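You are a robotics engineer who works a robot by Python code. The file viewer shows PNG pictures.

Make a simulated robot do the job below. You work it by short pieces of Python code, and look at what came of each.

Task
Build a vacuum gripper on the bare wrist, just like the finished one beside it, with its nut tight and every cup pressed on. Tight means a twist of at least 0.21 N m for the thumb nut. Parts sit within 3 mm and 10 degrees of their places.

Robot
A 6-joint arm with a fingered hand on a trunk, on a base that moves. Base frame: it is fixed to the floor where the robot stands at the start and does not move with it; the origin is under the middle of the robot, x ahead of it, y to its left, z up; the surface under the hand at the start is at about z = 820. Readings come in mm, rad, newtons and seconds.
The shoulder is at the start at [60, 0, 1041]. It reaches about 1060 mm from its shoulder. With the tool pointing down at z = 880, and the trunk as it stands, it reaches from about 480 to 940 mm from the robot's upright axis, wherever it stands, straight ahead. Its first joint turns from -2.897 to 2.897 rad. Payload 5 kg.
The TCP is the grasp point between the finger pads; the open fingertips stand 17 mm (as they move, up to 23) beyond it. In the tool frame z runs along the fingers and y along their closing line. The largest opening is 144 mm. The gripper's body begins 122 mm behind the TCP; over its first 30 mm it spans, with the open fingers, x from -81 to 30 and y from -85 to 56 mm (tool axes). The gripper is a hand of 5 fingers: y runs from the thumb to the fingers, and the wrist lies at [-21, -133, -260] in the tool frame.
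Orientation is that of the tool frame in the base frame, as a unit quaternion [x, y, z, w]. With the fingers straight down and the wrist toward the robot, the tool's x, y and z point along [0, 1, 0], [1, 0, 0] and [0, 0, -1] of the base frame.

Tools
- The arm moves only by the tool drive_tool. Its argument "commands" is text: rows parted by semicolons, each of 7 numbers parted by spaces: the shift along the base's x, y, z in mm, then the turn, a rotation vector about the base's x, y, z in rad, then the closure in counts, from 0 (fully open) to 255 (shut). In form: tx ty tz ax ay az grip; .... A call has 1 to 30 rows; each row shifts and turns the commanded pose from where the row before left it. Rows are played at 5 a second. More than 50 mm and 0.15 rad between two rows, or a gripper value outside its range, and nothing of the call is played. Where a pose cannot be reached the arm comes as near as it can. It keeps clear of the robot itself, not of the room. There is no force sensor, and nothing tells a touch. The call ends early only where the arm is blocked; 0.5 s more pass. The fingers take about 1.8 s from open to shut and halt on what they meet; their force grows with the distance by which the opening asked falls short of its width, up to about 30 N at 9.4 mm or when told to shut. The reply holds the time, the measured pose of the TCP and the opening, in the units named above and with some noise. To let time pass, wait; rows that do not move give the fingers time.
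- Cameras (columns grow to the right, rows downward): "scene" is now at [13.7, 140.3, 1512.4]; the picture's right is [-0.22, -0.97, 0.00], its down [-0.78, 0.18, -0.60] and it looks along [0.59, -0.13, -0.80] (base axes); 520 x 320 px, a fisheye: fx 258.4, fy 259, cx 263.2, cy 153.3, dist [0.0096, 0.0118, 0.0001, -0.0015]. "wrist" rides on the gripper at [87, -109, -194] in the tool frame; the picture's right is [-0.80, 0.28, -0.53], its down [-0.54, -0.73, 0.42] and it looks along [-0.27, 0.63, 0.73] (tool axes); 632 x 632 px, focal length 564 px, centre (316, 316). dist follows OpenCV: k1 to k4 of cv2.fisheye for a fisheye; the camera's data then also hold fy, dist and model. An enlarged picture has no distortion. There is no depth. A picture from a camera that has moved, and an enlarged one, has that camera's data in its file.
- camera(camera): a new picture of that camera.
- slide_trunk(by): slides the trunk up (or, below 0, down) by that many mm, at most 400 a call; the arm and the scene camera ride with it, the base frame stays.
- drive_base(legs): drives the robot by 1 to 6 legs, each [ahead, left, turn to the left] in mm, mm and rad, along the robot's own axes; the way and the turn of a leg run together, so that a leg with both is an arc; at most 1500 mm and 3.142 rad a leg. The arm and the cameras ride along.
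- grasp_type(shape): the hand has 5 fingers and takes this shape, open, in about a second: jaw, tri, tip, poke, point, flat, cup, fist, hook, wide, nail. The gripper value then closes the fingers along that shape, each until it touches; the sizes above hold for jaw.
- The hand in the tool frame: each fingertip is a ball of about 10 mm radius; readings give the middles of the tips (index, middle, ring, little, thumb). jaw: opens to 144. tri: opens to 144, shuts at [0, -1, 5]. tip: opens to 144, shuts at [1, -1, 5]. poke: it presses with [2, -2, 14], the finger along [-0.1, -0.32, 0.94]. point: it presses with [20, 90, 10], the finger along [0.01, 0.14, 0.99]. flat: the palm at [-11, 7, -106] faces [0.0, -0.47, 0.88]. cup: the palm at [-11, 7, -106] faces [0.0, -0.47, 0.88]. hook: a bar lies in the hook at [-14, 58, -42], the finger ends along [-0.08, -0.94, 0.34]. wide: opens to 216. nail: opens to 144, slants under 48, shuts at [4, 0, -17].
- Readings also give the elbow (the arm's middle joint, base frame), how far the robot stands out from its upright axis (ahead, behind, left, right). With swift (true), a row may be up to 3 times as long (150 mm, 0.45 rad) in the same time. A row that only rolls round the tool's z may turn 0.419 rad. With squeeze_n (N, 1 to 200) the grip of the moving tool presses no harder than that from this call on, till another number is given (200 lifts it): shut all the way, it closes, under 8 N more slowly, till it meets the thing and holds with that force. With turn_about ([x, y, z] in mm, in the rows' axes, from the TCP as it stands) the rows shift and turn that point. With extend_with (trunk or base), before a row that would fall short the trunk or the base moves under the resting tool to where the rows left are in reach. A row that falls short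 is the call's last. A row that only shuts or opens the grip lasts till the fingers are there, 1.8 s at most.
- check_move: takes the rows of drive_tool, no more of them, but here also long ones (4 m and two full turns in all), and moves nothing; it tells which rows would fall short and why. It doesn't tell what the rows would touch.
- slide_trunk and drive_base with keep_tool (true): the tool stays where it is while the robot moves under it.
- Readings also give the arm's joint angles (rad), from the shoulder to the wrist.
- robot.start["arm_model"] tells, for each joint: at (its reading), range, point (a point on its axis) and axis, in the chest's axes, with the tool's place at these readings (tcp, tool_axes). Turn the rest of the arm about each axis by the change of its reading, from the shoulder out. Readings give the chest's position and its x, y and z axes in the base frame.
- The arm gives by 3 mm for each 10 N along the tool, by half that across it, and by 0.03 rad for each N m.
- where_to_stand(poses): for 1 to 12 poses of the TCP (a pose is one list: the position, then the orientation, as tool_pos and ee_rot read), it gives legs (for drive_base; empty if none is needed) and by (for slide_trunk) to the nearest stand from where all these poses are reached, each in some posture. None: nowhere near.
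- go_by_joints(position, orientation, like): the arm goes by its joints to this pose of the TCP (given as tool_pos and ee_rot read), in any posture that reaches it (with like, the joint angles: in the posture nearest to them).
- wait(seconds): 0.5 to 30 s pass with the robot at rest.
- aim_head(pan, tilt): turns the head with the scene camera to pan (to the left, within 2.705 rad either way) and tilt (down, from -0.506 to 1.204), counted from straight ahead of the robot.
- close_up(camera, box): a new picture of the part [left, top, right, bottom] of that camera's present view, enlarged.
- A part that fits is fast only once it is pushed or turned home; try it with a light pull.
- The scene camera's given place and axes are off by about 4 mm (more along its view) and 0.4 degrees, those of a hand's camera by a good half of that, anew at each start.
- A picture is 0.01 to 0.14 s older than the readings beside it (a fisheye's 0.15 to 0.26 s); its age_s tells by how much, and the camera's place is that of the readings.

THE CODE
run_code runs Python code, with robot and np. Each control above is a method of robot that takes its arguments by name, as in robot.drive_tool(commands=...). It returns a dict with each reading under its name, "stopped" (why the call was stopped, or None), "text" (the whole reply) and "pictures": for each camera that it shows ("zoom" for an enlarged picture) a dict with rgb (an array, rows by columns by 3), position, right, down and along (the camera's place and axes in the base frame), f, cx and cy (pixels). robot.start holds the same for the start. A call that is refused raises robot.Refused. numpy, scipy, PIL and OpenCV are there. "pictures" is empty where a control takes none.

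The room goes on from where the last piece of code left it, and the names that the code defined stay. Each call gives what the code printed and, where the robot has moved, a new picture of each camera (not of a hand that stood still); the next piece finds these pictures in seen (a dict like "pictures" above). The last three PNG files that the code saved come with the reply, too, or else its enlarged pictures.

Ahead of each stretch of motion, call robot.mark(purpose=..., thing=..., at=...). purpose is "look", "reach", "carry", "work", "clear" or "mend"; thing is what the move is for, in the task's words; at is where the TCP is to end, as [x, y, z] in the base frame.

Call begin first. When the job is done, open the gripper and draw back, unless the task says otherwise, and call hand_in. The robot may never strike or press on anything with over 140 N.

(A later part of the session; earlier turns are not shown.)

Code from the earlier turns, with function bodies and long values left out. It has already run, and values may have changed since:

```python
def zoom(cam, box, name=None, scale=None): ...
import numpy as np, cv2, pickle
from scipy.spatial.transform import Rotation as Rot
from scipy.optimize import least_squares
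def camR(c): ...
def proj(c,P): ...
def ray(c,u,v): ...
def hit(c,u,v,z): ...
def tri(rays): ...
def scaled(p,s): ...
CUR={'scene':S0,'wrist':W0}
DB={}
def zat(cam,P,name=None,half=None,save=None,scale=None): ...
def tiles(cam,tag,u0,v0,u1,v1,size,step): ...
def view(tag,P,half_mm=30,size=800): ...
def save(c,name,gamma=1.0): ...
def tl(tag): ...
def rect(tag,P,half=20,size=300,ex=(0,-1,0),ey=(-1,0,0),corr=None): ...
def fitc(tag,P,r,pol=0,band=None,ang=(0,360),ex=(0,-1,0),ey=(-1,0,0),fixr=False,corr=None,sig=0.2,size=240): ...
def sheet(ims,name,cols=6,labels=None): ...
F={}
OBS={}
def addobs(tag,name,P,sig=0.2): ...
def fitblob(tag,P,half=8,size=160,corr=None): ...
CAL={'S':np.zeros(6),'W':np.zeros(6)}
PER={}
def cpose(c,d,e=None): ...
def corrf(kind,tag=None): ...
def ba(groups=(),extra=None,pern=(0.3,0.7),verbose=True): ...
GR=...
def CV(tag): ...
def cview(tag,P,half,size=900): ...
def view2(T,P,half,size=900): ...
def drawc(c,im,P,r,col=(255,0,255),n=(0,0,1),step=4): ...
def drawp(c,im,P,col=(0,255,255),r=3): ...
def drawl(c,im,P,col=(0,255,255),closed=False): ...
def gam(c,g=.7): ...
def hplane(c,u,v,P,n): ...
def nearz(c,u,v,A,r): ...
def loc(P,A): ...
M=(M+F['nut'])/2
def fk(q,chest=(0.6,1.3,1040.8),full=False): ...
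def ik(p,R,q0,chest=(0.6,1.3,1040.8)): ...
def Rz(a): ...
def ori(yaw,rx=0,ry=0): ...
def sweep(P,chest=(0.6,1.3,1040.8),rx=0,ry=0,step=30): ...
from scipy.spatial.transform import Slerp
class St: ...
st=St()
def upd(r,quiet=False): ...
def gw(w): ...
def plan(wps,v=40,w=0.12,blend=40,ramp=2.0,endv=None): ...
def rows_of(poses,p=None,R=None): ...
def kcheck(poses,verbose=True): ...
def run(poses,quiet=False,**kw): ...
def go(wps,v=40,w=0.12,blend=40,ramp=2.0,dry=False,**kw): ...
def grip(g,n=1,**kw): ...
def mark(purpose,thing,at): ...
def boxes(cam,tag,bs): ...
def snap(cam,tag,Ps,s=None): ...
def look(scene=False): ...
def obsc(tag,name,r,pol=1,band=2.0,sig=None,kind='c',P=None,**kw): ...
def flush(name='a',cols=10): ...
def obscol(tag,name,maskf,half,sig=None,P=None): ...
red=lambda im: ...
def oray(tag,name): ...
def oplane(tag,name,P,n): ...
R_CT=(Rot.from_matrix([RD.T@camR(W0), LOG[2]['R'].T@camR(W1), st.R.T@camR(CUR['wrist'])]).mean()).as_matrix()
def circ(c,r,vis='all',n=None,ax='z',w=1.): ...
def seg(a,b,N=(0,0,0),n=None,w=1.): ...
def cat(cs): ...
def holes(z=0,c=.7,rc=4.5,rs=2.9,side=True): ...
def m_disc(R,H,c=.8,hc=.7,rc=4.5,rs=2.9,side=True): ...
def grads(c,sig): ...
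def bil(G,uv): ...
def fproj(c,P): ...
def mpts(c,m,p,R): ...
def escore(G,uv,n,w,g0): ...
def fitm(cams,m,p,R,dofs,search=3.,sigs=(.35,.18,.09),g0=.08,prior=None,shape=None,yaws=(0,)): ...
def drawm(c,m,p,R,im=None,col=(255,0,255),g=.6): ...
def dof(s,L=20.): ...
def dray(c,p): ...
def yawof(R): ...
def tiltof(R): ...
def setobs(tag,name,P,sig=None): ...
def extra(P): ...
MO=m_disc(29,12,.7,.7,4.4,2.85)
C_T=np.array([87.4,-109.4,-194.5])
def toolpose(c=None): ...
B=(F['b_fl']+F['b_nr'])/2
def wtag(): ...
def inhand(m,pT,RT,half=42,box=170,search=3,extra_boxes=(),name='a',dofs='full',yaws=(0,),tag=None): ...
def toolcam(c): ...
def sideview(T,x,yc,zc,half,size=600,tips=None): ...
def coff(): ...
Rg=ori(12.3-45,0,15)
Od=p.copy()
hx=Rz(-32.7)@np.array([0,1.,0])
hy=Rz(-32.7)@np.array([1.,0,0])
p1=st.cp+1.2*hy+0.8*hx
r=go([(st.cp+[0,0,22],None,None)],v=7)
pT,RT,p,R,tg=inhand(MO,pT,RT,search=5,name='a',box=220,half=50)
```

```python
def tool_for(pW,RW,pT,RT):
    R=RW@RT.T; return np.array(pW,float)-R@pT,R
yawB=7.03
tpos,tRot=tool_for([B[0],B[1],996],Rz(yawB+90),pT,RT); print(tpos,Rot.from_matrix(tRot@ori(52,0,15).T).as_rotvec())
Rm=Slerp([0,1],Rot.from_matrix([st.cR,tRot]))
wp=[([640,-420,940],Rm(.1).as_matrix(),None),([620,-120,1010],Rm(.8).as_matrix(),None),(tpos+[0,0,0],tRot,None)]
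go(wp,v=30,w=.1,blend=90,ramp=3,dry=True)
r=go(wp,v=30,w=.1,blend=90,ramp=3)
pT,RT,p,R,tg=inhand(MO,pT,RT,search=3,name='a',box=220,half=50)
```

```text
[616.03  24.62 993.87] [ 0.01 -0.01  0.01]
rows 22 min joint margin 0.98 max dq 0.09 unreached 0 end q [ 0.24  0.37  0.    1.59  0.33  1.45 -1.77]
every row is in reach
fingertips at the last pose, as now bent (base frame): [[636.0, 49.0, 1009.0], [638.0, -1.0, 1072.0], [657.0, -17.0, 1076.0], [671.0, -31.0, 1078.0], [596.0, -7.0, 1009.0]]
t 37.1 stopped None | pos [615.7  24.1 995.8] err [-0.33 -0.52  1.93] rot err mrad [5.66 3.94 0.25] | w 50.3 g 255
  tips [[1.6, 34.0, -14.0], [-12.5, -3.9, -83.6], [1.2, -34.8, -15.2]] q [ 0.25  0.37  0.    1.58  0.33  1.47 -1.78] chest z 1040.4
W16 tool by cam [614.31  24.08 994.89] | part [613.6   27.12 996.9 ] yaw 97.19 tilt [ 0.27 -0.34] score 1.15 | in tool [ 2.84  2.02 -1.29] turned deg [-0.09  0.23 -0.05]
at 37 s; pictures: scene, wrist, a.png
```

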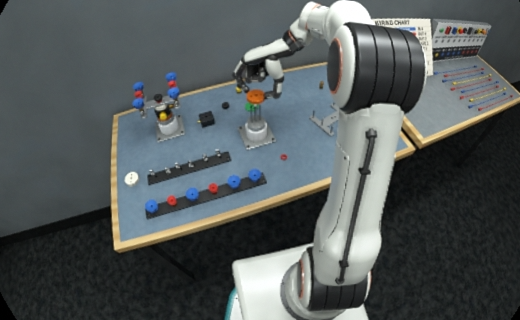

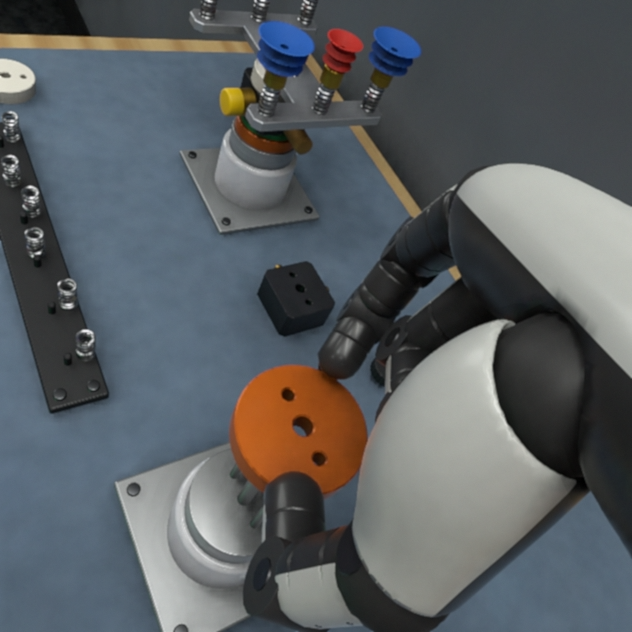

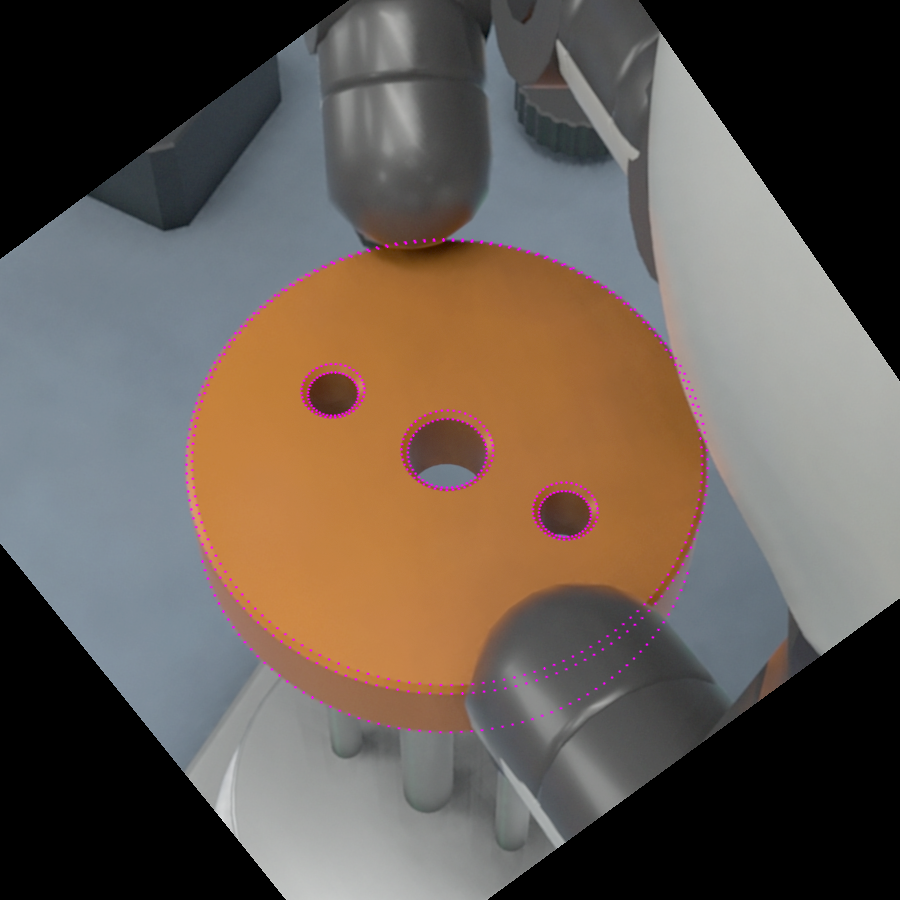

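```python
look(True)
boxes('wrist','W16',[(140,490),(215,490),(215,565),(185,600),(296,296),(226,215),(290,205),(200,160),(262,105),(290,50),(370,55),(345,110),(76,385),(72,315),(30,225),(12,145),(15,82),(240,20)])
snap('scene','S4',[[B[0],B[1],985],[B[0],B[1],860],[M[0],M[1],860],[M[0],M[1],1000]])
for k in ['b_fl','b_nl','scr_nr','scr_fr','scr_nl']:
    for t in ['W16','S4']:
        if (t,k)!=('W16','b_nl') or True:
            try: obsc(t,k,4.3,kind='b')
            except Exception as e: print(t,k,e)
obsc('S4','b_nr',4.3,kind='b')
for k,r_ in [('blk_c',4.4),('blk_l',2.85),('blk_r',2.85)]: obsc('W16',k,r_,1,band=2.6)
for k in ['c_nr','c_nl']: obsc('S4',k,3)
flush()
save(cview('W16',[M[0],M[1]-20,945],95,1000),'b',.6)
save(cview('S4',[B[0],B[1],985],70,1000),'c',.6)
```

```text
at 37 s; pictures: a.png, b.png, c.png
```

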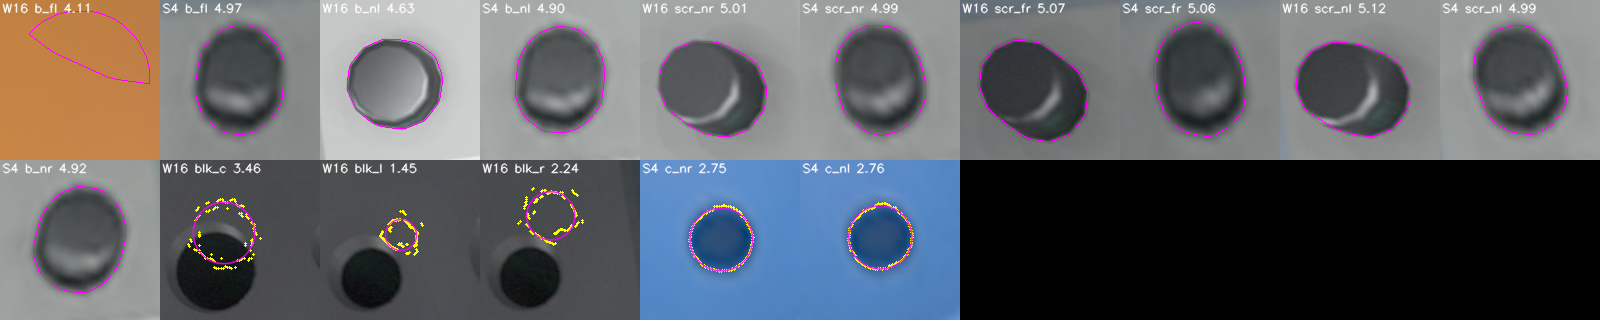

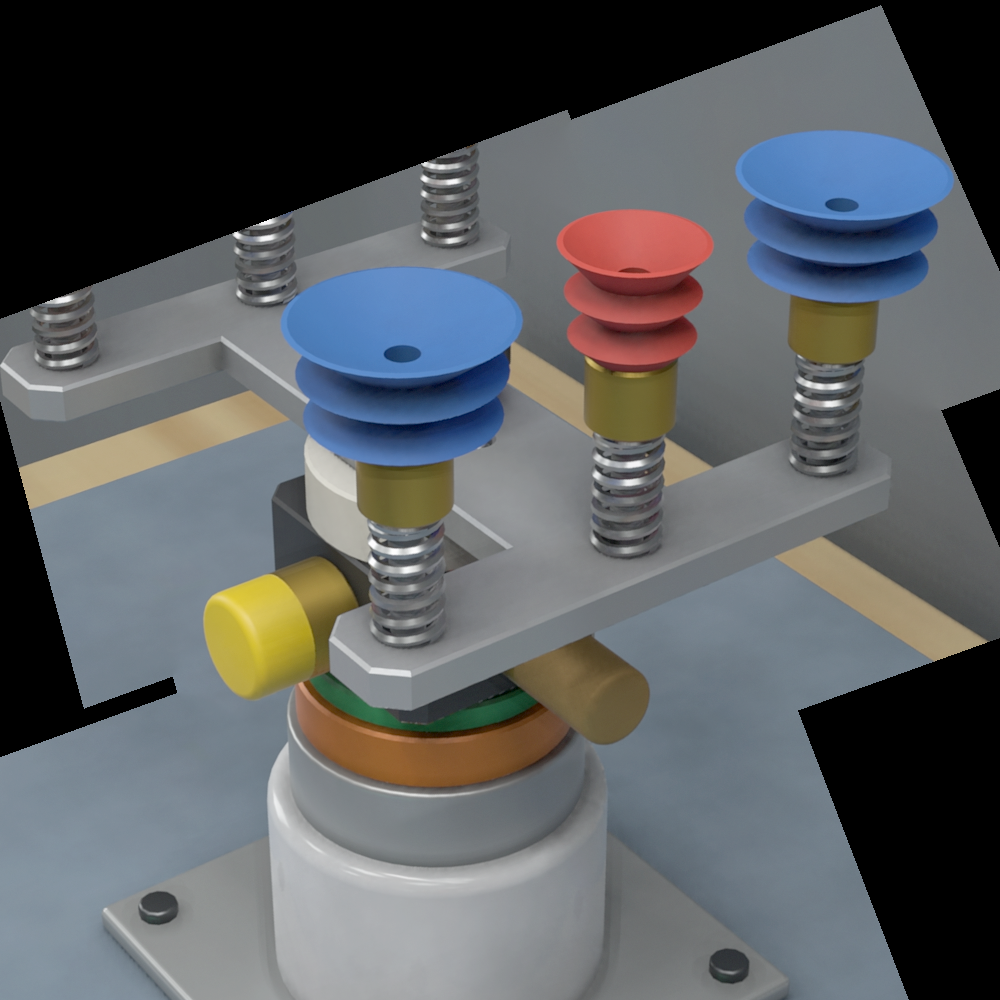

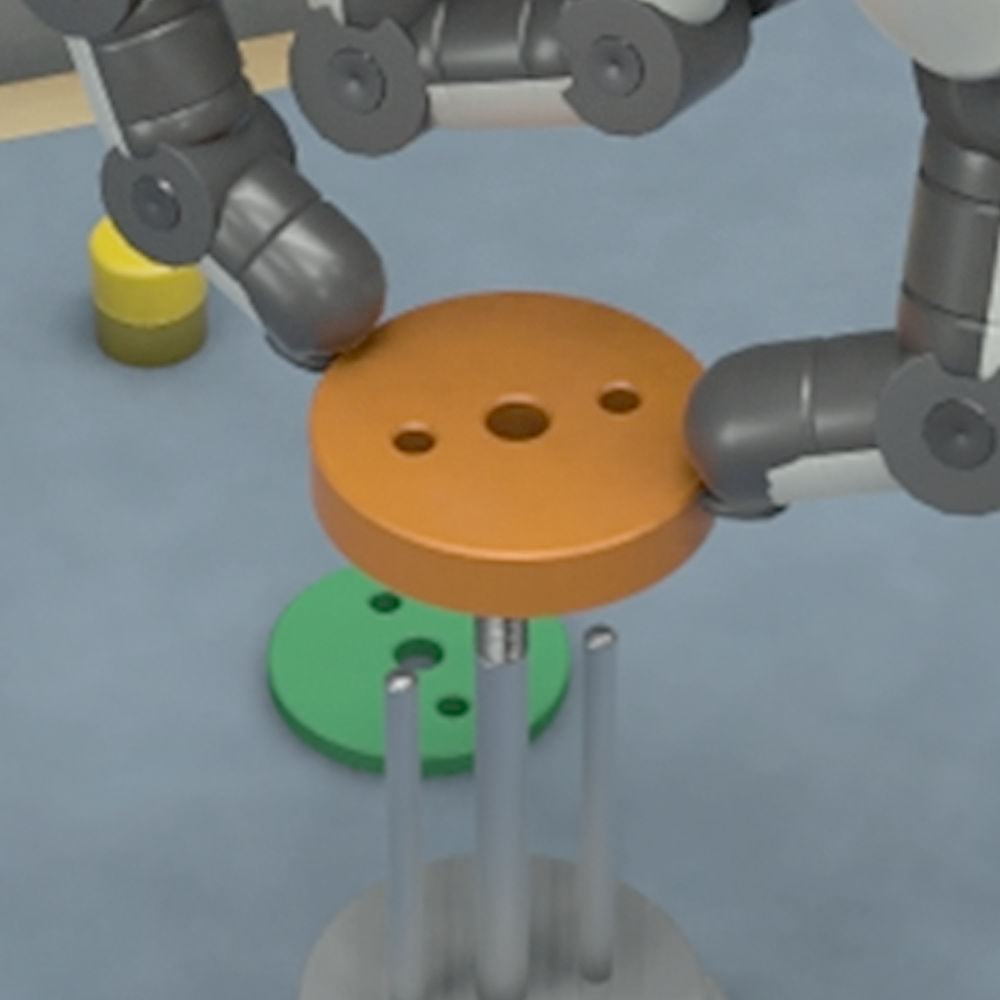

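```python
for k in ['b_fl','blk_c','blk_l','blk_r']: del OBS[('W16',k)]
PN=(.6,1.3)
ba(GR,extra,pern=PN,verbose=0)
for k,r_ in [('blk_c',4.4),('blk_l',2.85),('blk_r',2.85)]: obsc('W16',k,r_,1,band=1.5,sig=.2)
for k in ['c_nr','c_fr']: obsc('W16',k,3,band=2)
flush()
ba(GR,extra,pern=PN,verbose=2)
B=(F['b_fl']+F['b_nr'])/2; yawB=np.degrees(np.arctan2(*(F['b_fl']-F['b_nl'])[1::-1])); print(B,yawB)
def cyl_sil(o,c,r,z0,z1,ax=(0,0,1),w=1.):
    ax=np.array(ax,float); c=np.array(c,float); v=o-c; v=v-ax*(v@ax); d=np.linalg.norm(v); v/=d; n=np.cross(ax,v); a=r/d
    return [seg(c+r*(a*v+s*np.sqrt(1-a*a)*n)+ax*z0,c+r*(a*v+s*np.sqrt(1-a*a)*n)+ax*z1,w=w) for s in(1,-1)]
def m_fix(Rf=31,hp=67,hs=80,hf=16):
    def m(o):
        cs=[circ([0,0,-.6],Rf,n=200),circ([0,0,0],4,'near'),circ([0,15,0],2.5,'near'),circ([0,-15,0],2.5,'near')]
        cs+=cyl_sil(o,[0,0,0],4,0,hs)+cyl_sil(o,[0,15,0],2.5,0,hp)+cyl_sil(o,[0,-15,0],2.5,0,hp)+cyl_sil(o,[0,0,0],Rf,-hf,-1)
        return cat(cs)
    return m
cs=[cview('W1',[B[0],B[1],915],70,1000),cview('S0',[B[0],B[1],915],70,600),cview('W16',[B[0],B[1],895],45,900)]
pf,Rf,sh,sc=fitm(cs,lambda R_:m_fix(R_),[B[0],B[1],888],Rz(yawB),dof('xyzc'),search=1,shape=[31]); print(pf,yawof(Rf),sh,sc)
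sheet([cv2.resize(drawm(c,m_fix(*sh),pf,Rf),(640,640),interpolation=cv2.INTER_AREA) for c in cs],'b',3)
```

```text
S [ 1.59 -1.06  1.17  0.13 -4.03  4.1 ] +- [1.24 1.4  1.5  1.43 1.43 1.53]
W [ 1.11  1.3  -2.92 -2.46  1.53 -1.09] +- [0.94 1.13 1.3  1.15 1.42 1.44]
cost 15.234009999063478 n 89
S0 [ 0.09 -0.01 -0.07  0.   -0.11  0.19] rms 0.10
S1 [ 0.04 -0.08 -0.12 -0.13 -0.02  0.19] rms 0.12
S4 [-0.07  0.05  0.21  0.13 -0.14 -0.1 ] rms 0.06
W0 [-0.73  0.78 -0.35 -1.27 -1.52 -1.01] rms 0.02
W1 [-0.26 -0.55  0.61  1.38 -0.39 -0.43] rms 0.03
W16 [ 0.75 -0.13 -0.41 -0.5   1.73  1.35] rms 0.03
W2 [ 0.35  0.05 -0.01 -0.08  0.47 -0.12] rms 0.01
b_fl [652.34  78.61 825.12] [0.73 0.65 1.85] [0.13 0.01 0.01 0.08 0.  ]
b_nl [563.05  67.26 825.1 ] [0.71 0.59 1.84] [0.17 0.01 0.03 0.09 0.02 0.04]
b_nr [574.34 -22.02 825.11] [0.66 0.6  1.84] [0.03 0.12 0.08 0.05]
blk_c [720.37 196.44 847.43] [0.85 0.72 1.85] [0.04 0.01 0.02]
blk_l [718.   211.26 847.43] [0.87 0.72 1.85] [0.02 0.01 0.03]
blk_r [722.72 181.65 847.43] [0.84 0.71 1.85] [0.1  0.04 0.1  0.02 0.03]
c_fl [ 763.35  410.06 1011.28] [1.08 0.79 1.79] [0.06 0.01]
c_fr [ 778.36  291.   1011.28] [0.91 0.8  1.79] [0.07 0.03 0.04]
c_ml [ 716.55  404.04 1011.49] [1.19 0.8  1.91] [0.05 0.01]
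c_mr [ 731.6   285.07 1011.49] [1.09 0.76 1.91] [0.02 0.  ]
c_nl [ 670.11  398.2  1011.29] [1.   0.72 1.79] [0.08 0.02 0.06 0.1 ]
c_nr [ 685.15  279.15 1011.29] [0.86 0.72 1.78] [0.15 0.02 0.07 0.05 0.02]
fr_c [ 626.5  -271.22  824.52] [0.74 0.78 2.02] [0.06 0.02 0.07]
fr_l [ 620.36 -257.53  824.52] [0.73 0.77 2.02] [0.06 0.01 0.04]
fr_r [ 632.64 -284.91  824.51] [0.75 0.79 2.02] [0.07 0.02 0.16]
g_f [774.92  19.81 823.15] [0.81 0.75 1.97] [0.11 0.04 0.02 0.12]
g_n [745.76  12.68 823.15] [0.78 0.73 1.96] [0.11 0.03 0.01 0.09]
lnut [782.24 117.26 834.33] [0.87 0.76 1.95] [0.22 0.04 0.19 0.01]
nut [724.37 344.65 980.03] [1.24 0.78 2.  ] [0.03 0.01]
o_f [ 655.16 -446.51  830.49] [0.81 0.84 1.93] [0.01 0.06]
o_n [ 625.92 -453.18  830.48] [0.82 0.82 1.93] [0.02 0.04]
scr_fr [774.76 305.89 825.12] [1.02 0.79 1.85] [0.11 0.03 0.14 0.01 0.02]
scr_nl [674.12 383.79 825.11] [1.09 0.73 1.84] [0.07 0.02 0.15 0.02 0.02]
scr_nr [685.46 294.47 825.12] [0.98 0.71 1.84] [0.03 0.03 0.05 0.02 0.08]
wash [494.77 -39.26 820.78] [0.66 0.57 1.87] [0.02 0.21 0.11]
[613.34  28.29 825.11] 7.239521426338171
[613.31  28.3  888.45] 7.291641543176786 [30.72] 0.7833881172846231
at 37 s; pictures: a.png, b.png
```

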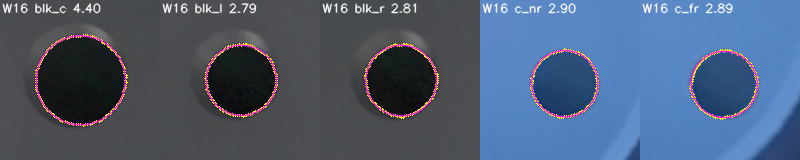

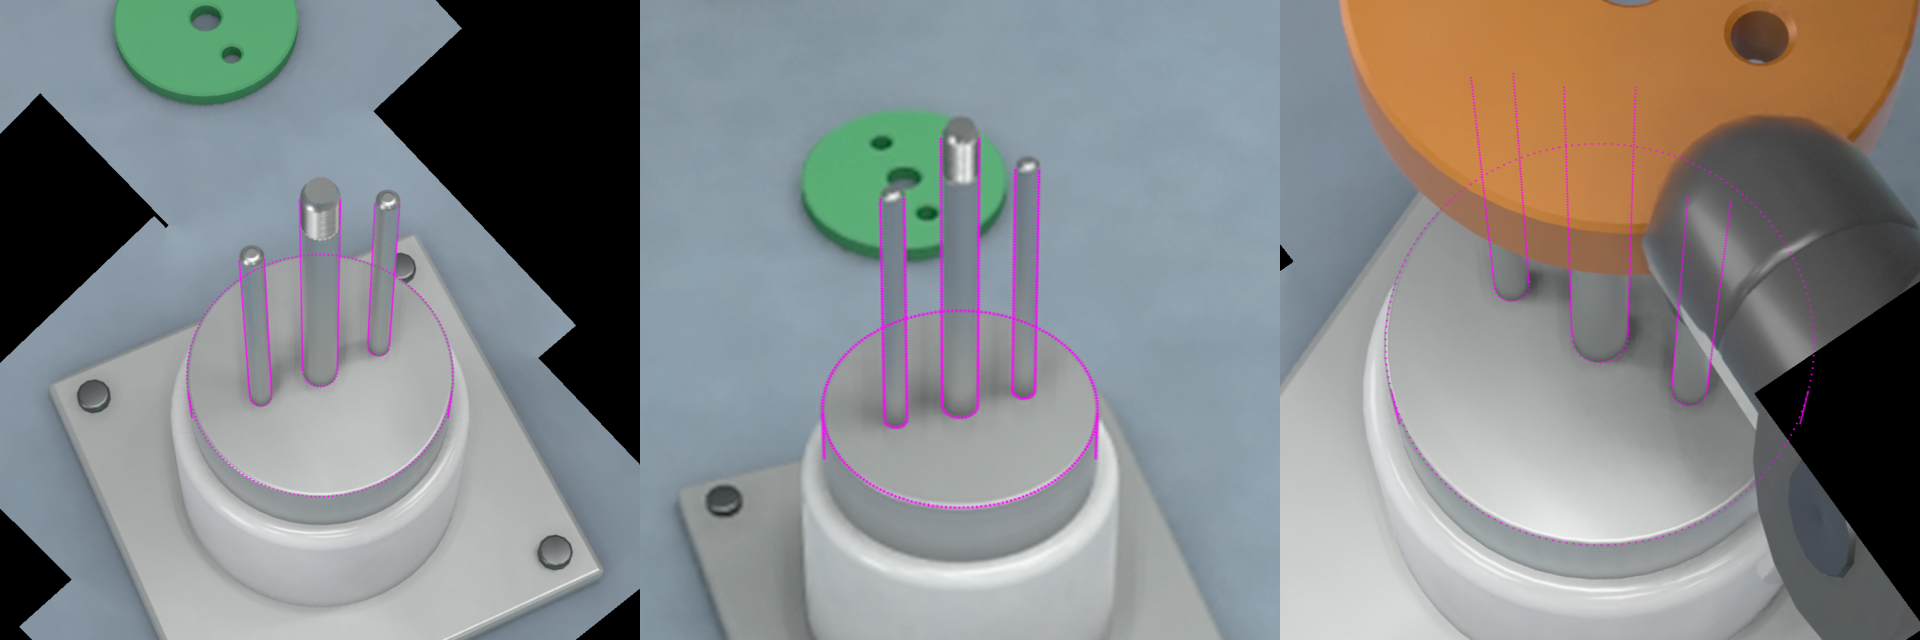

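```python
FIX=pf.copy(); yawB=7.27; MF=m_fix(30.72)
def toolpose(tag=None):
    c=CUR['wrist'] if tag is None else tl(tag)[0]
    o,R=cpose(c,PER.get(tag,np.zeros(6))); R=R@R_CT.T; return o-R@C_T,R
def inhand(m,pT,RT,half=42,box=170,search=3,name='a',dofs='full',yaws=(0,),tag=None,stag=None,fine=True):
    tg=tag or wtag(); tp,tR=toolpose(tag); P=tp+tR@pT
    if tag is None:
        snap('wrist',tg,[P],box)
        if box>110 and fine: snap('wrist',tg,[P])
    c=cview(tg,P,half,900); cs=[c]+([cview(stag,P,half,450)] if stag else [])
    D=[list(c['right'])+[0,0,0],list(c['down'])+[0,0,0],[0,0,0]+list(tR@RT[:,2]/20),dray(c,P)]+([[0,0,0]+list(tR@RT[:,i]/20) for i in(0,1)] if dofs=='full' else [])
    if dofs=='round': D=D[:2]+D[3:]+[[0,0,0]+list(tR@RT[:,i]/20) for i in(0,1)]
    p,R,sh,sc=fitm(cs,m,P,tR@RT,D,search=search,yaws=yaws)
    pT2=tR.T@(p-tp); RT2=tR.T@R
    print(tg,'tool',tp,'| part',p,'yaw %.2f'%yawof(R),'tilt',tiltof(R),'score %.2f'%sc,'| in tool',pT2,'turned deg',np.degrees(Rot.from_matrix(RT2@RT.T).as_rotvec()))
    if name: sheet([cv2.resize(drawm(c,m,p,R),(800,800),interpolation=cv2.INTER_AREA) for c in cs],name)
    return pT2,RT2,p,R,tg
pT,RT,p,R,_=inhand(MO,pT,RT,half=50,tag='W16',name=None)
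cS=cview('S4',p,45,600)
pS,RS,_,sc=fitm([cS],MO,p,R,[list(cS['right'])+[0,0,0],list(cS['down'])+[0,0,0]]+dof('c'),search=2); print('scene',pS,yawof(RS),sc,pS-p)
pT,RT,p,R,_=inhand(MO,pT,RT,half=50,tag='W16',stag='S4')
print('offset from axis',p-FIX)
```

```text
W16 tool [615.09  23.53 995.57] | part [613.6   24.63 999.71] yaw 97.07 tilt [ 0.19 -0.24] score 1.16 | in tool [ 2.87  0.01 -3.51] turned deg [ 0.05 -0.1   0.01]
scene [ 614.46   25.94 1000.43] 97.10415434495188 1.1416418114678688 [0.86 1.31 0.71]
W16 tool [615.09  23.53 995.57] | part [ 613.49   24.56 1000.04] yaw 96.86 tilt [ 0.32 -0.26] score 0.95 | in tool [ 3.   -0.12 -3.82] turned deg [-0.    0.11  0.22]
offset from axis [  0.17  -3.74 111.59]
at 37 s; pictures: a.png
```

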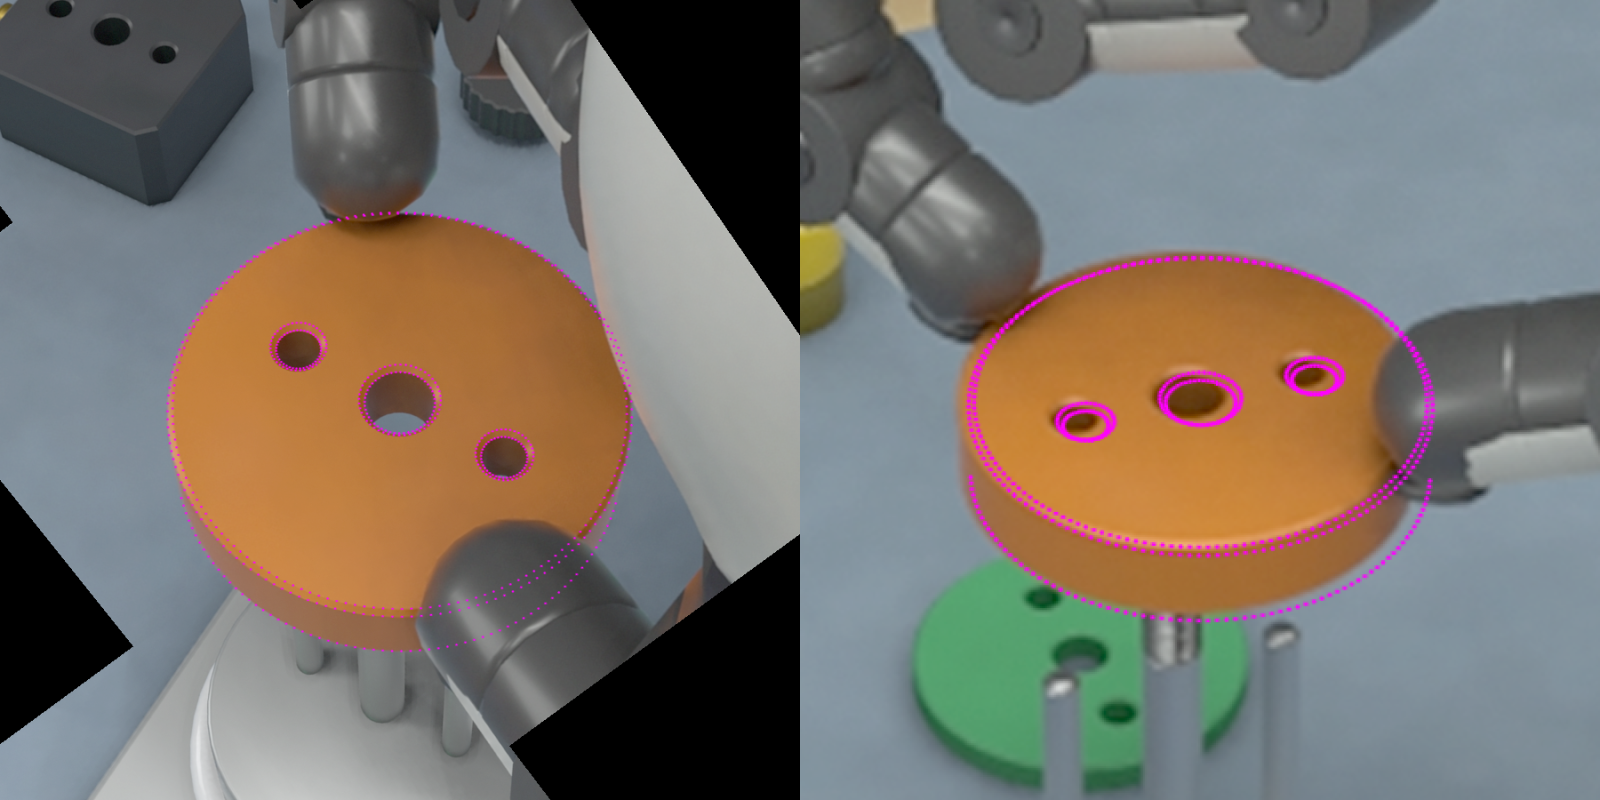

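```python
print(DB['S4'][0]['age_s'],DB['W16'][0]['age_s'])
r=robot.wait(seconds=0.5); upd(r)
look(True); NS=[4]
def stag():
    NS[0]+=1; return 'S%d'%NS[0]
sg=stag(); snap('scene',sg,[[B[0],B[1],975]])
pT,RT,p,R,tg=inhand(MO,pT,RT,half=50,name=None)
def fixin(tg,m=None,P=None,half=45,dofs=3,name=None,box=170,R=None):
    m=m or MF; P=FIX if P is None else P; R=Rz(yawB) if R is None else R
    if box: snap(dict(W='wrist',S='scene')[tg[0]],tg,[P],box)
    c=cview(tg,P,half,900 if tg[0]=='W' else 500)
    D=[list(c['right'])+[0,0,0],list(c['down'])+[0,0,0]]+([dray(c,P)] if dofs>2 else [])
    pf,Rf,_,sc=fitm([c],m,P,R,D,search=2.5); print(tg,'fixture seen off by',pf-P,'score %.2f'%sc)
    if name: save(drawm(c,m,pf,Rf),name)
    return pf-P
dW=fixin(tg,name='a'); dS=fixin(sg,half=100,dofs=2,box=72)
cS=cview(sg,p,45,600)
pS,RS,_,sc=fitm([cS],MO,p-dW+dS,R,[list(cS['right'])+[0,0,0],list(cS['down'])+[0,0,0]]+dof('c'),search=2); print('wrist',p-dW-FIX,'scene',pS-dS-FIX,yawof(RS),sc)
```

```text
0.206 0.032
t 37.6 stopped None | pos [615.8  24.2 995.8] err [-0.23 -0.42  1.93] rot err mrad [ 2.9   2.78 -1.48] | w 50.3 g 255
  tips [[1.6, 34.0, -14.0], [-12.5, -3.9, -83.6], [1.2, -34.8, -15.2]] q [ 0.25  0.37  0.    1.58  0.33  1.47 -1.78] chest z 1040.5
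W17 tool [614.37  24.22 994.86] | part [612.91  25.34 998.92] yaw 97.45 tilt [ 0.27 -0.58] score 1.18 | in tool [ 2.83  0.04 -3.43] turned deg [-0.2   0.14 -0.51]
W17 fixture seen off by [-0.11  1.22 -3.47] score 0.58
S5 fixture seen off by [-0.32 -0.14 -0.28] score 0.85
wrist [ -0.29  -4.18 113.94] scene [ -1.1   -3.37 112.82] 97.27590128769708 1.1411945929221616
at 38 s; pictures: scene, wrist, a.png
```

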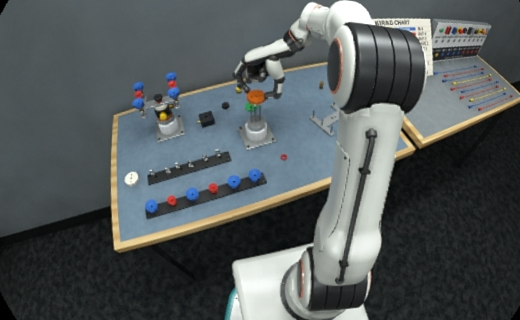

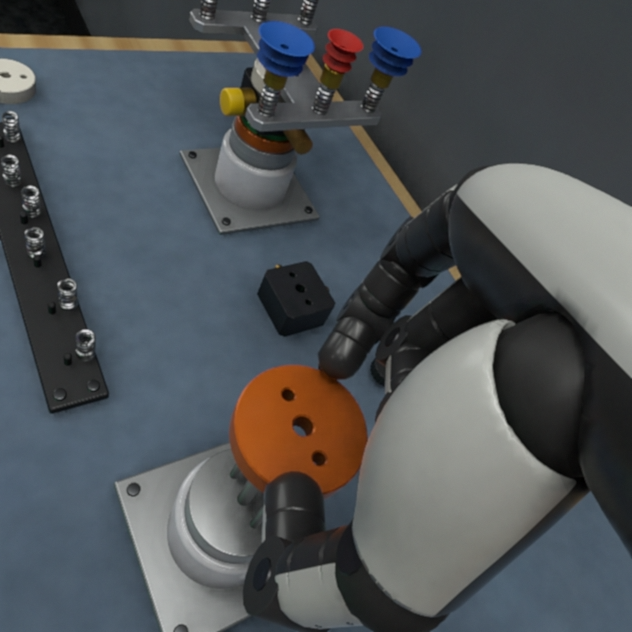

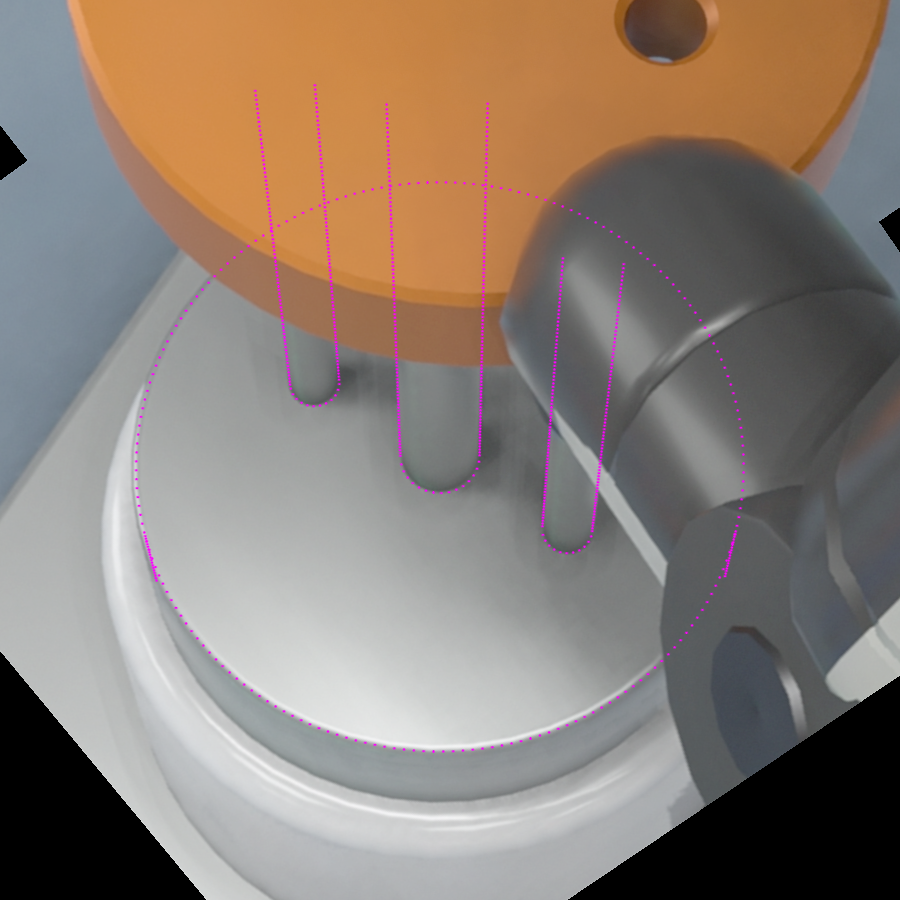

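```python
LM={k:'b' for k in ['b_fl','b_nl','b_nr','b_fr','scr_nl','scr_nr','scr_fr']}
F['b_fr']=F['b_fl']+F['b_nr']-F['b_nl']
def locate(tag,maxn=6,show=None,names=None):
    """refine this picture's camera pose from the screw heads"""
    cam=dict(W='wrist',S='scene')[tag[0]]; c0=CUR[cam]; H,W=c0['rgb'].shape[:2]; f=corrf(tag[0]); good=[]; vis=[]
    for k in names or LM:
        u,v=proj(f(c0),F[k])[0]; d=(F[k]-c0['position'])@c0['along']
        if d<50 or not(9<u<W-9 and 9<v<H-9): continue
        sp=int(max(3,9*c0['f']/d)); pt=c0['rgb'][max(0,int(v)-sp):int(v)+sp+1,max(0,int(u)-sp):int(u)+sp+1].astype(float).mean(2)
        if np.percentile(pt,70)<60 or np.percentile(pt,70)-pt.min()<25: continue
        have=[p for p in DB.get(tag,[]) if p['f']>(2500 if cam=='wrist' else 1200) and np.all(np.abs(proj(f(p),F[k])[0]-p['rgb'].shape[0]/2)<p['rgb'].shape[0]/2-10*p['f']/d)]
        if not have: snap(cam,tag,[F[k]])
        try:
            Pm,rr,im=fitblob(tag,F[k],corr=f); Pm,rr,im=fitblob(tag,Pm,corr=f)
        except Exception as e: continue
        dv=(F[k]-c0['position']); tn=np.hypot(*dv[:2])/abs(dv[2]); exp=np.sqrt(4.5**2+8.8*1.6*tn/np.pi)
        ok=abs(rr-exp)<.22 and np.linalg.norm(Pm-F[k])<4.5
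        cv2.putText(im,'%s %.2f/%.2f %d'%(k,rr,exp,ok),(2,12),0,.4,(255,255,255),1,cv2.LINE_AA); vis.append(im)
        if ok:
            c=f(c0); dd=Pm-c['position']; OBS[(tag,k)]=(camR(c).T@(dd/np.linalg.norm(dd)),0.25 if tag[0]=='S' else 0.08); good.append(k)
    if show and vis: sheet(vis,show,8)
    return solveper(tag)
def solveper(tag):
    good=[k for t,k in OBS if t==tag]; c0=tl(tag)[0]
    def res(e):
        o,R=cpose(c0,CAL[tag[0]],e); r=[np.cross(F[k]-o,R@OBS[(tag,k)][0])/OBS[(tag,k)][1] for k in good]
        return np.concatenate(r+[e/(np.array([PN[0]]*3+[PN[1]]*3)*(1 if tag[0]=='W' else .4))])
    o=least_squares(res,np.zeros(6),loss='soft_l1',f_scale=2); PER[tag]=o.x
    print(tag,'located by',good,'per',o.x,'worst %.1f sigma'%(np.abs(o.fun[:-6]).max() if good else 0)); return o.x
def measure(m,pT,RT,scene=False,**kw):
    tg=wtag(); tp,tR=toolpose(); P=tp+tR@pT; snap('wrist',tg,[P],kw.pop('box',190))
    if kw.pop('fine',True): snap('wrist',tg,[P])
    locate(tg,show=kw.pop('show',None)); sg=None
    if scene:
        look(True); sg=stag(); snap('scene',sg,[P]); locate(sg)
    return inhand(m,pT,RT,tag=tg,stag=sg,**kw)
def corr_to(p,R,pW,RW):
    """commanded pose that takes the held part from (p,R) to (pW,RW)"""
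    dR=RW@R.T; tp=p-st.cR@pT
    return st.cp+(np.array(pW)-dR@(p-tp))-tp,dR@st.cR
locate('W17',show='b')
pT,RT,p,R,tg=inhand(MO,pT,RT,half=50,name=None,tag='W17')
cp,cR=corr_to(p,R,[FIX[0],FIX[1],985.5],Rz(yawB+90)); print(cp-st.cp)
r=go([(cp,cR,None)],v=6)
pT,RT,p,R,tg=measure(MO,pT,RT,half=50); print('offset',p-FIX)
```

```text
W17 located by ['b_nl', 'scr_nl', 'scr_nr', 'scr_fr'] per [ 0.61  0.05 -0.37 -0.16  2.07  1.4 ] worst 0.3 sigma
W17 tool [615.12  23.65 995.42] | part [613.67  24.78 999.45] yaw 97.34 tilt [ 0.19 -0.59] score 1.18 | in tool [ 2.82  0.06 -3.41] turned deg [-0.   -0.02 -0.02]
[ -0.35   3.48 -13.93]
t 38.8 stopped None | pos [615.4  26.9 980.7] err [-0.28 -1.2   0.76] rot err mrad [3.65 2.76 1.13] | w 50.3 g 255
  tips [[1.6, 34.0, -14.0], [-12.5, -3.9, -83.6], [1.2, -34.8, -15.2]] q [ 0.24  0.37  0.    1.61  0.34  1.42 -1.78] chest z 1040.4
W18 located by ['b_nl', 'b_fr', 'scr_nl', 'scr_nr', 'scr_fr'] per [ 1.32 -2.74 -4.38 -2.13 -1.67 -2.96] worst 30.3 sigma
W18 tool [615.16  26.78 984.8 ] | part [613.67  27.95 988.85] yaw 97.60 tilt [0.21 0.44] score 1.16 | in tool [ 2.85  0.03 -3.44] turned deg [ 0.16 -0.03 -0.07]
offset [  0.36  -0.35 100.4 ]
at 39 s; pictures: scene, wrist, b.png, a.png
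```

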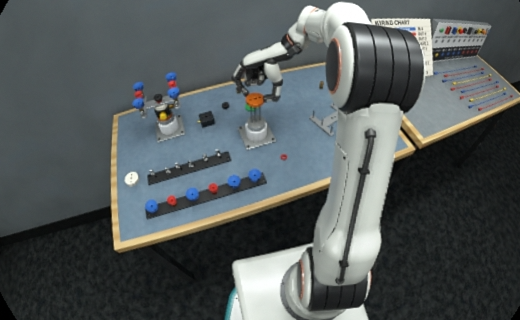

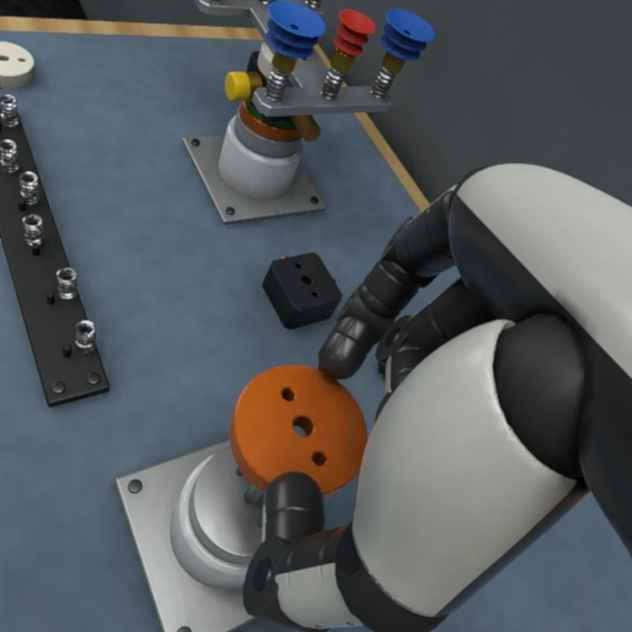

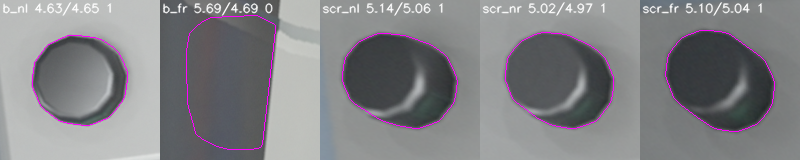

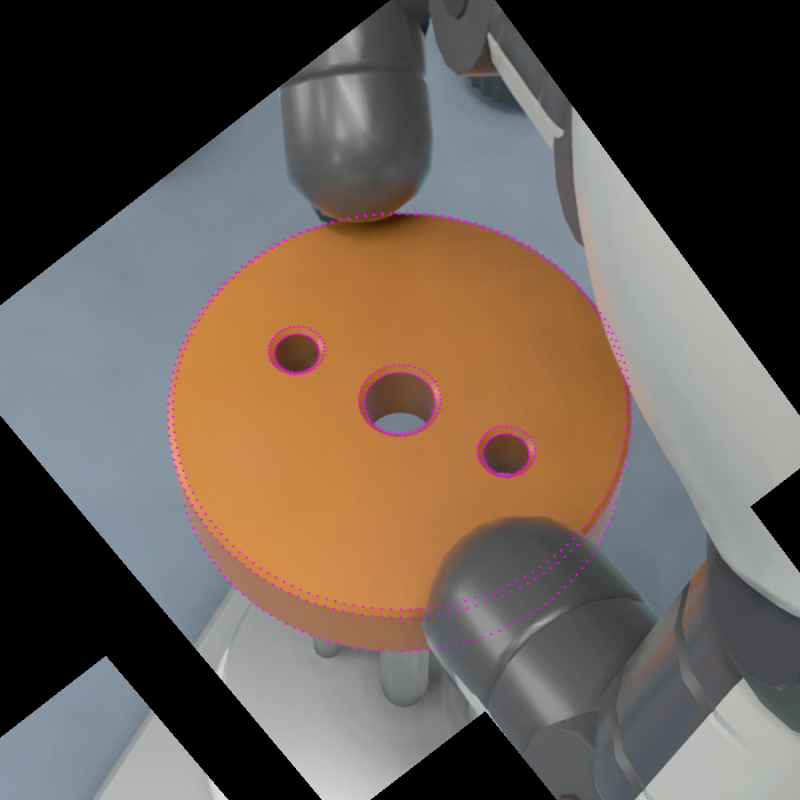

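```python
del LM['b_fr']; OBS.pop(('W18','b_fr'))
def solveper(tag):
    c0=tl(tag)[0]; import itertools
    def sol(good):
        def res(e):
            o,R=cpose(c0,CAL[tag[0]],e); r=[np.cross(F[k]-o,R@OBS[(tag,k)][0])/OBS[(tag,k)][1] for k in good]
            return np.concatenate(r+[e/(np.array([PN[0]]*3+[PN[1]]*3)*(1 if tag[0]=='W' else .4))])
        return least_squares(res,np.zeros(6))
    good=[k for t,k in OBS if t==tag]; o=sol(good)
    while 2*o.cost>22+2*len(good) and len(good)>1:
        cs=[(sol([j for j in good if j!=k]).cost,k) for k in good]; k=min(cs)[1]; print('dropped',k,'chi2 %.0f'%(2*o.cost)); good.remove(k); del OBS[(tag,k)]; o=sol(good)
    PER[tag]=o.x; print(tag,'located by',good,'per',o.x,'chi2 %.1f'%(2*o.cost)); return o.x
solveper('W18')
pT,RT,p,R,tg=inhand(MO,pT,RT,half=50,name=None,tag='W18'); print('offset',p-FIX)
```

```text
W18 located by ['b_nl', 'scr_nl', 'scr_nr', 'scr_fr'] per [-0.43 -0.71 -1.24  2.4   0.16  0.06] chi2 10.8
W18 tool [615.21  27.99 981.2 ] | part [613.74  29.16 985.23] yaw 97.48 tilt [0.09 0.1 ] score 1.16 | in tool [ 2.84  0.05 -3.43] turned deg [-0.05  0.01 -0.  ]
offset [ 0.43  0.86 96.78]
at 39 s; pictures: none, as the robot has not moved
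```

```python
r=go([(st.cp+[-0.35,-0.7,-2.5],None,None),(st.cp+[-0.35,-0.7,-26],None,None)],v=4,blend=1)
pT0=pT.copy()
pT,RT,p,R,tg=measure(MO,pT,RT,half=50); print('offset',p-FIX,'slip',pT-pT0)
```

```text
t 41.0 stopped None | pos [613.2  26.5 954.3] err [-2.13 -0.9   0.36] rot err mrad [4.89 0.24 0.81] | w 28.3 g 255
  tips [[4.1, 21.4, -16.3], [-11.8, -5.8, -66.9], [3.5, -26.2, -18.7]] q [ 0.24  0.39  0.    1.65  0.38  1.37 -1.81] chest z 1040.5
W19 located by ['b_nl', 'scr_nl', 'scr_nr', 'scr_fr'] per [-0.54 -0.38 -1.37  0.97 -0.99 -0.59] chi2 18.4
W19 tool [613.7   26.5  954.29] | part [618.61  32.82 947.43] yaw 96.87 tilt [6.21 4.29] score 0.41 | in tool [-1.81  7.97  6.65] turned deg [6.76 2.41 2.57]
offset [ 5.3   4.52 58.98] slip [-4.65  7.92 10.07]
at 42 s; pictures: scene, wrist, a.png
```

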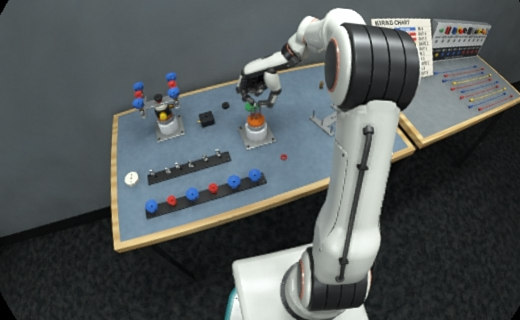

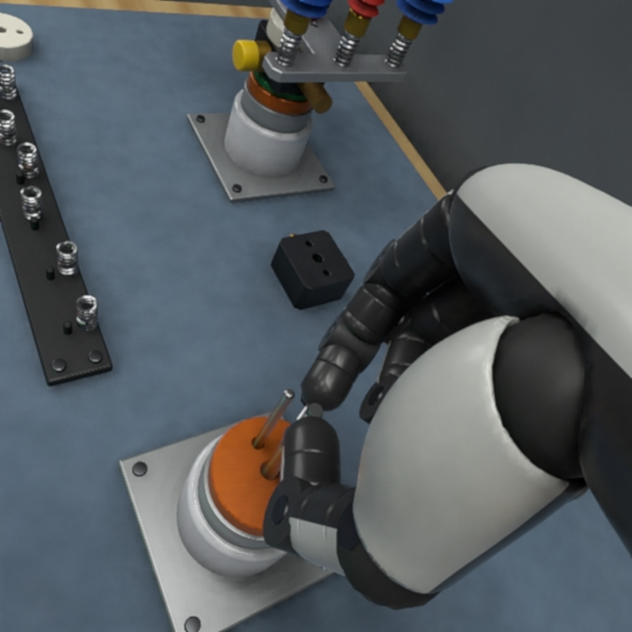

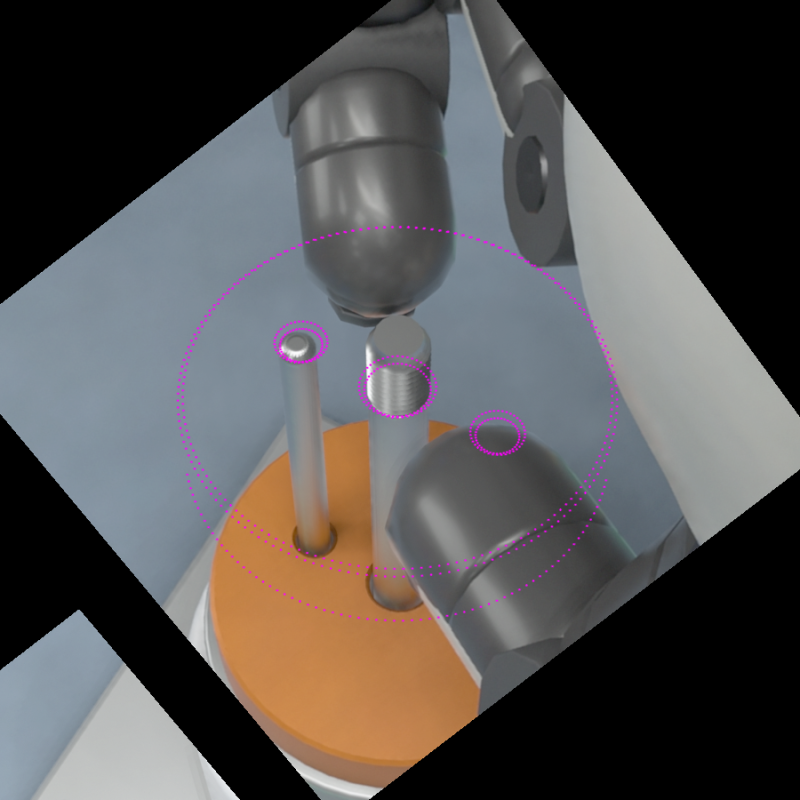

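```python
snap('wrist',tg,[FIX+[0,0,12]],170)
c=cview(tg,FIX+[0,0,12],45,900); po,Ro,_,sc=fitm([c],MO,FIX+[0,0,12],Rz(yawB+90),dof('xyc'),search=2); print(po-FIX,yawof(Ro),sc); save(drawm(c,MO,po,Ro),'a')
cs=[cview('W0',(F['g_f']+F['g_n'])/2,35,700),cview('W1',(F['g_f']+F['g_n'])/2,35,800)]
pg,Rgk,sh,sc=fitm(cs,lambda R_,H:m_disc(R_,H,.7,.7,4.4,2.85),(F['g_f']+F['g_n'])/2+[0,0,.7],Rz(13.7),dof('xyzc'),shape=[27,4],search=1); print(pg,yawof(Rgk),sh,sc)
MG=m_disc(sh[0],sh[1],.7,.7,4.4,2.85)
sheet([cv2.resize(drawm(c,MG,pg,Rgk),(700,700)) for c in cs],'b')
Rg=ori(yawof(Rgk),0,4)
mark('clear','orange adapter disc',st.cp+[0,0,40])
hov=pg+[0,0,30]-Rg@[2,-1,-3]
wp=[(st.cp+[0,0,42],None,gw(51)),([700,22,1000],ori(30,0,9),None),(hov+[0,0,70],Rg,None),(hov,None,None)]
poses=plan(wp,v=[20,35,35,25],blend=25); kcheck(poses)
mark('reach','green gasket',pg)
r=run(poses,squeeze_n=200)
```

```text
[-0.13 -0.09 12.  ] 97.57937184244139 0.8081666328836863
[760.44  16.22 823.36] 13.75291765225983 [27.66  4.17] 0.9557456301875877
rows 14 min joint margin 0.93 max dq 0.14 unreached 0 end q [ 0.09  0.58  0.    1.61  0.52  0.49 -0.96]
t 45.3 stopped None | pos [762.2  10.9 852.8] err [ 0.36 -3.82  2.57] rot err mrad [3.55 6.06 5.52] | w 50.1 g 165
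  tips [[2.3, 34.8, -14.3], [-11.8, -5.8, -66.9], [0.8, -37.0, -14.5]] q [ 0.1   0.58  0.    1.61  0.52  0.51 -0.97] chest z 1040.5
at 45 s; pictures: scene, wrist, a.png, b.png
```

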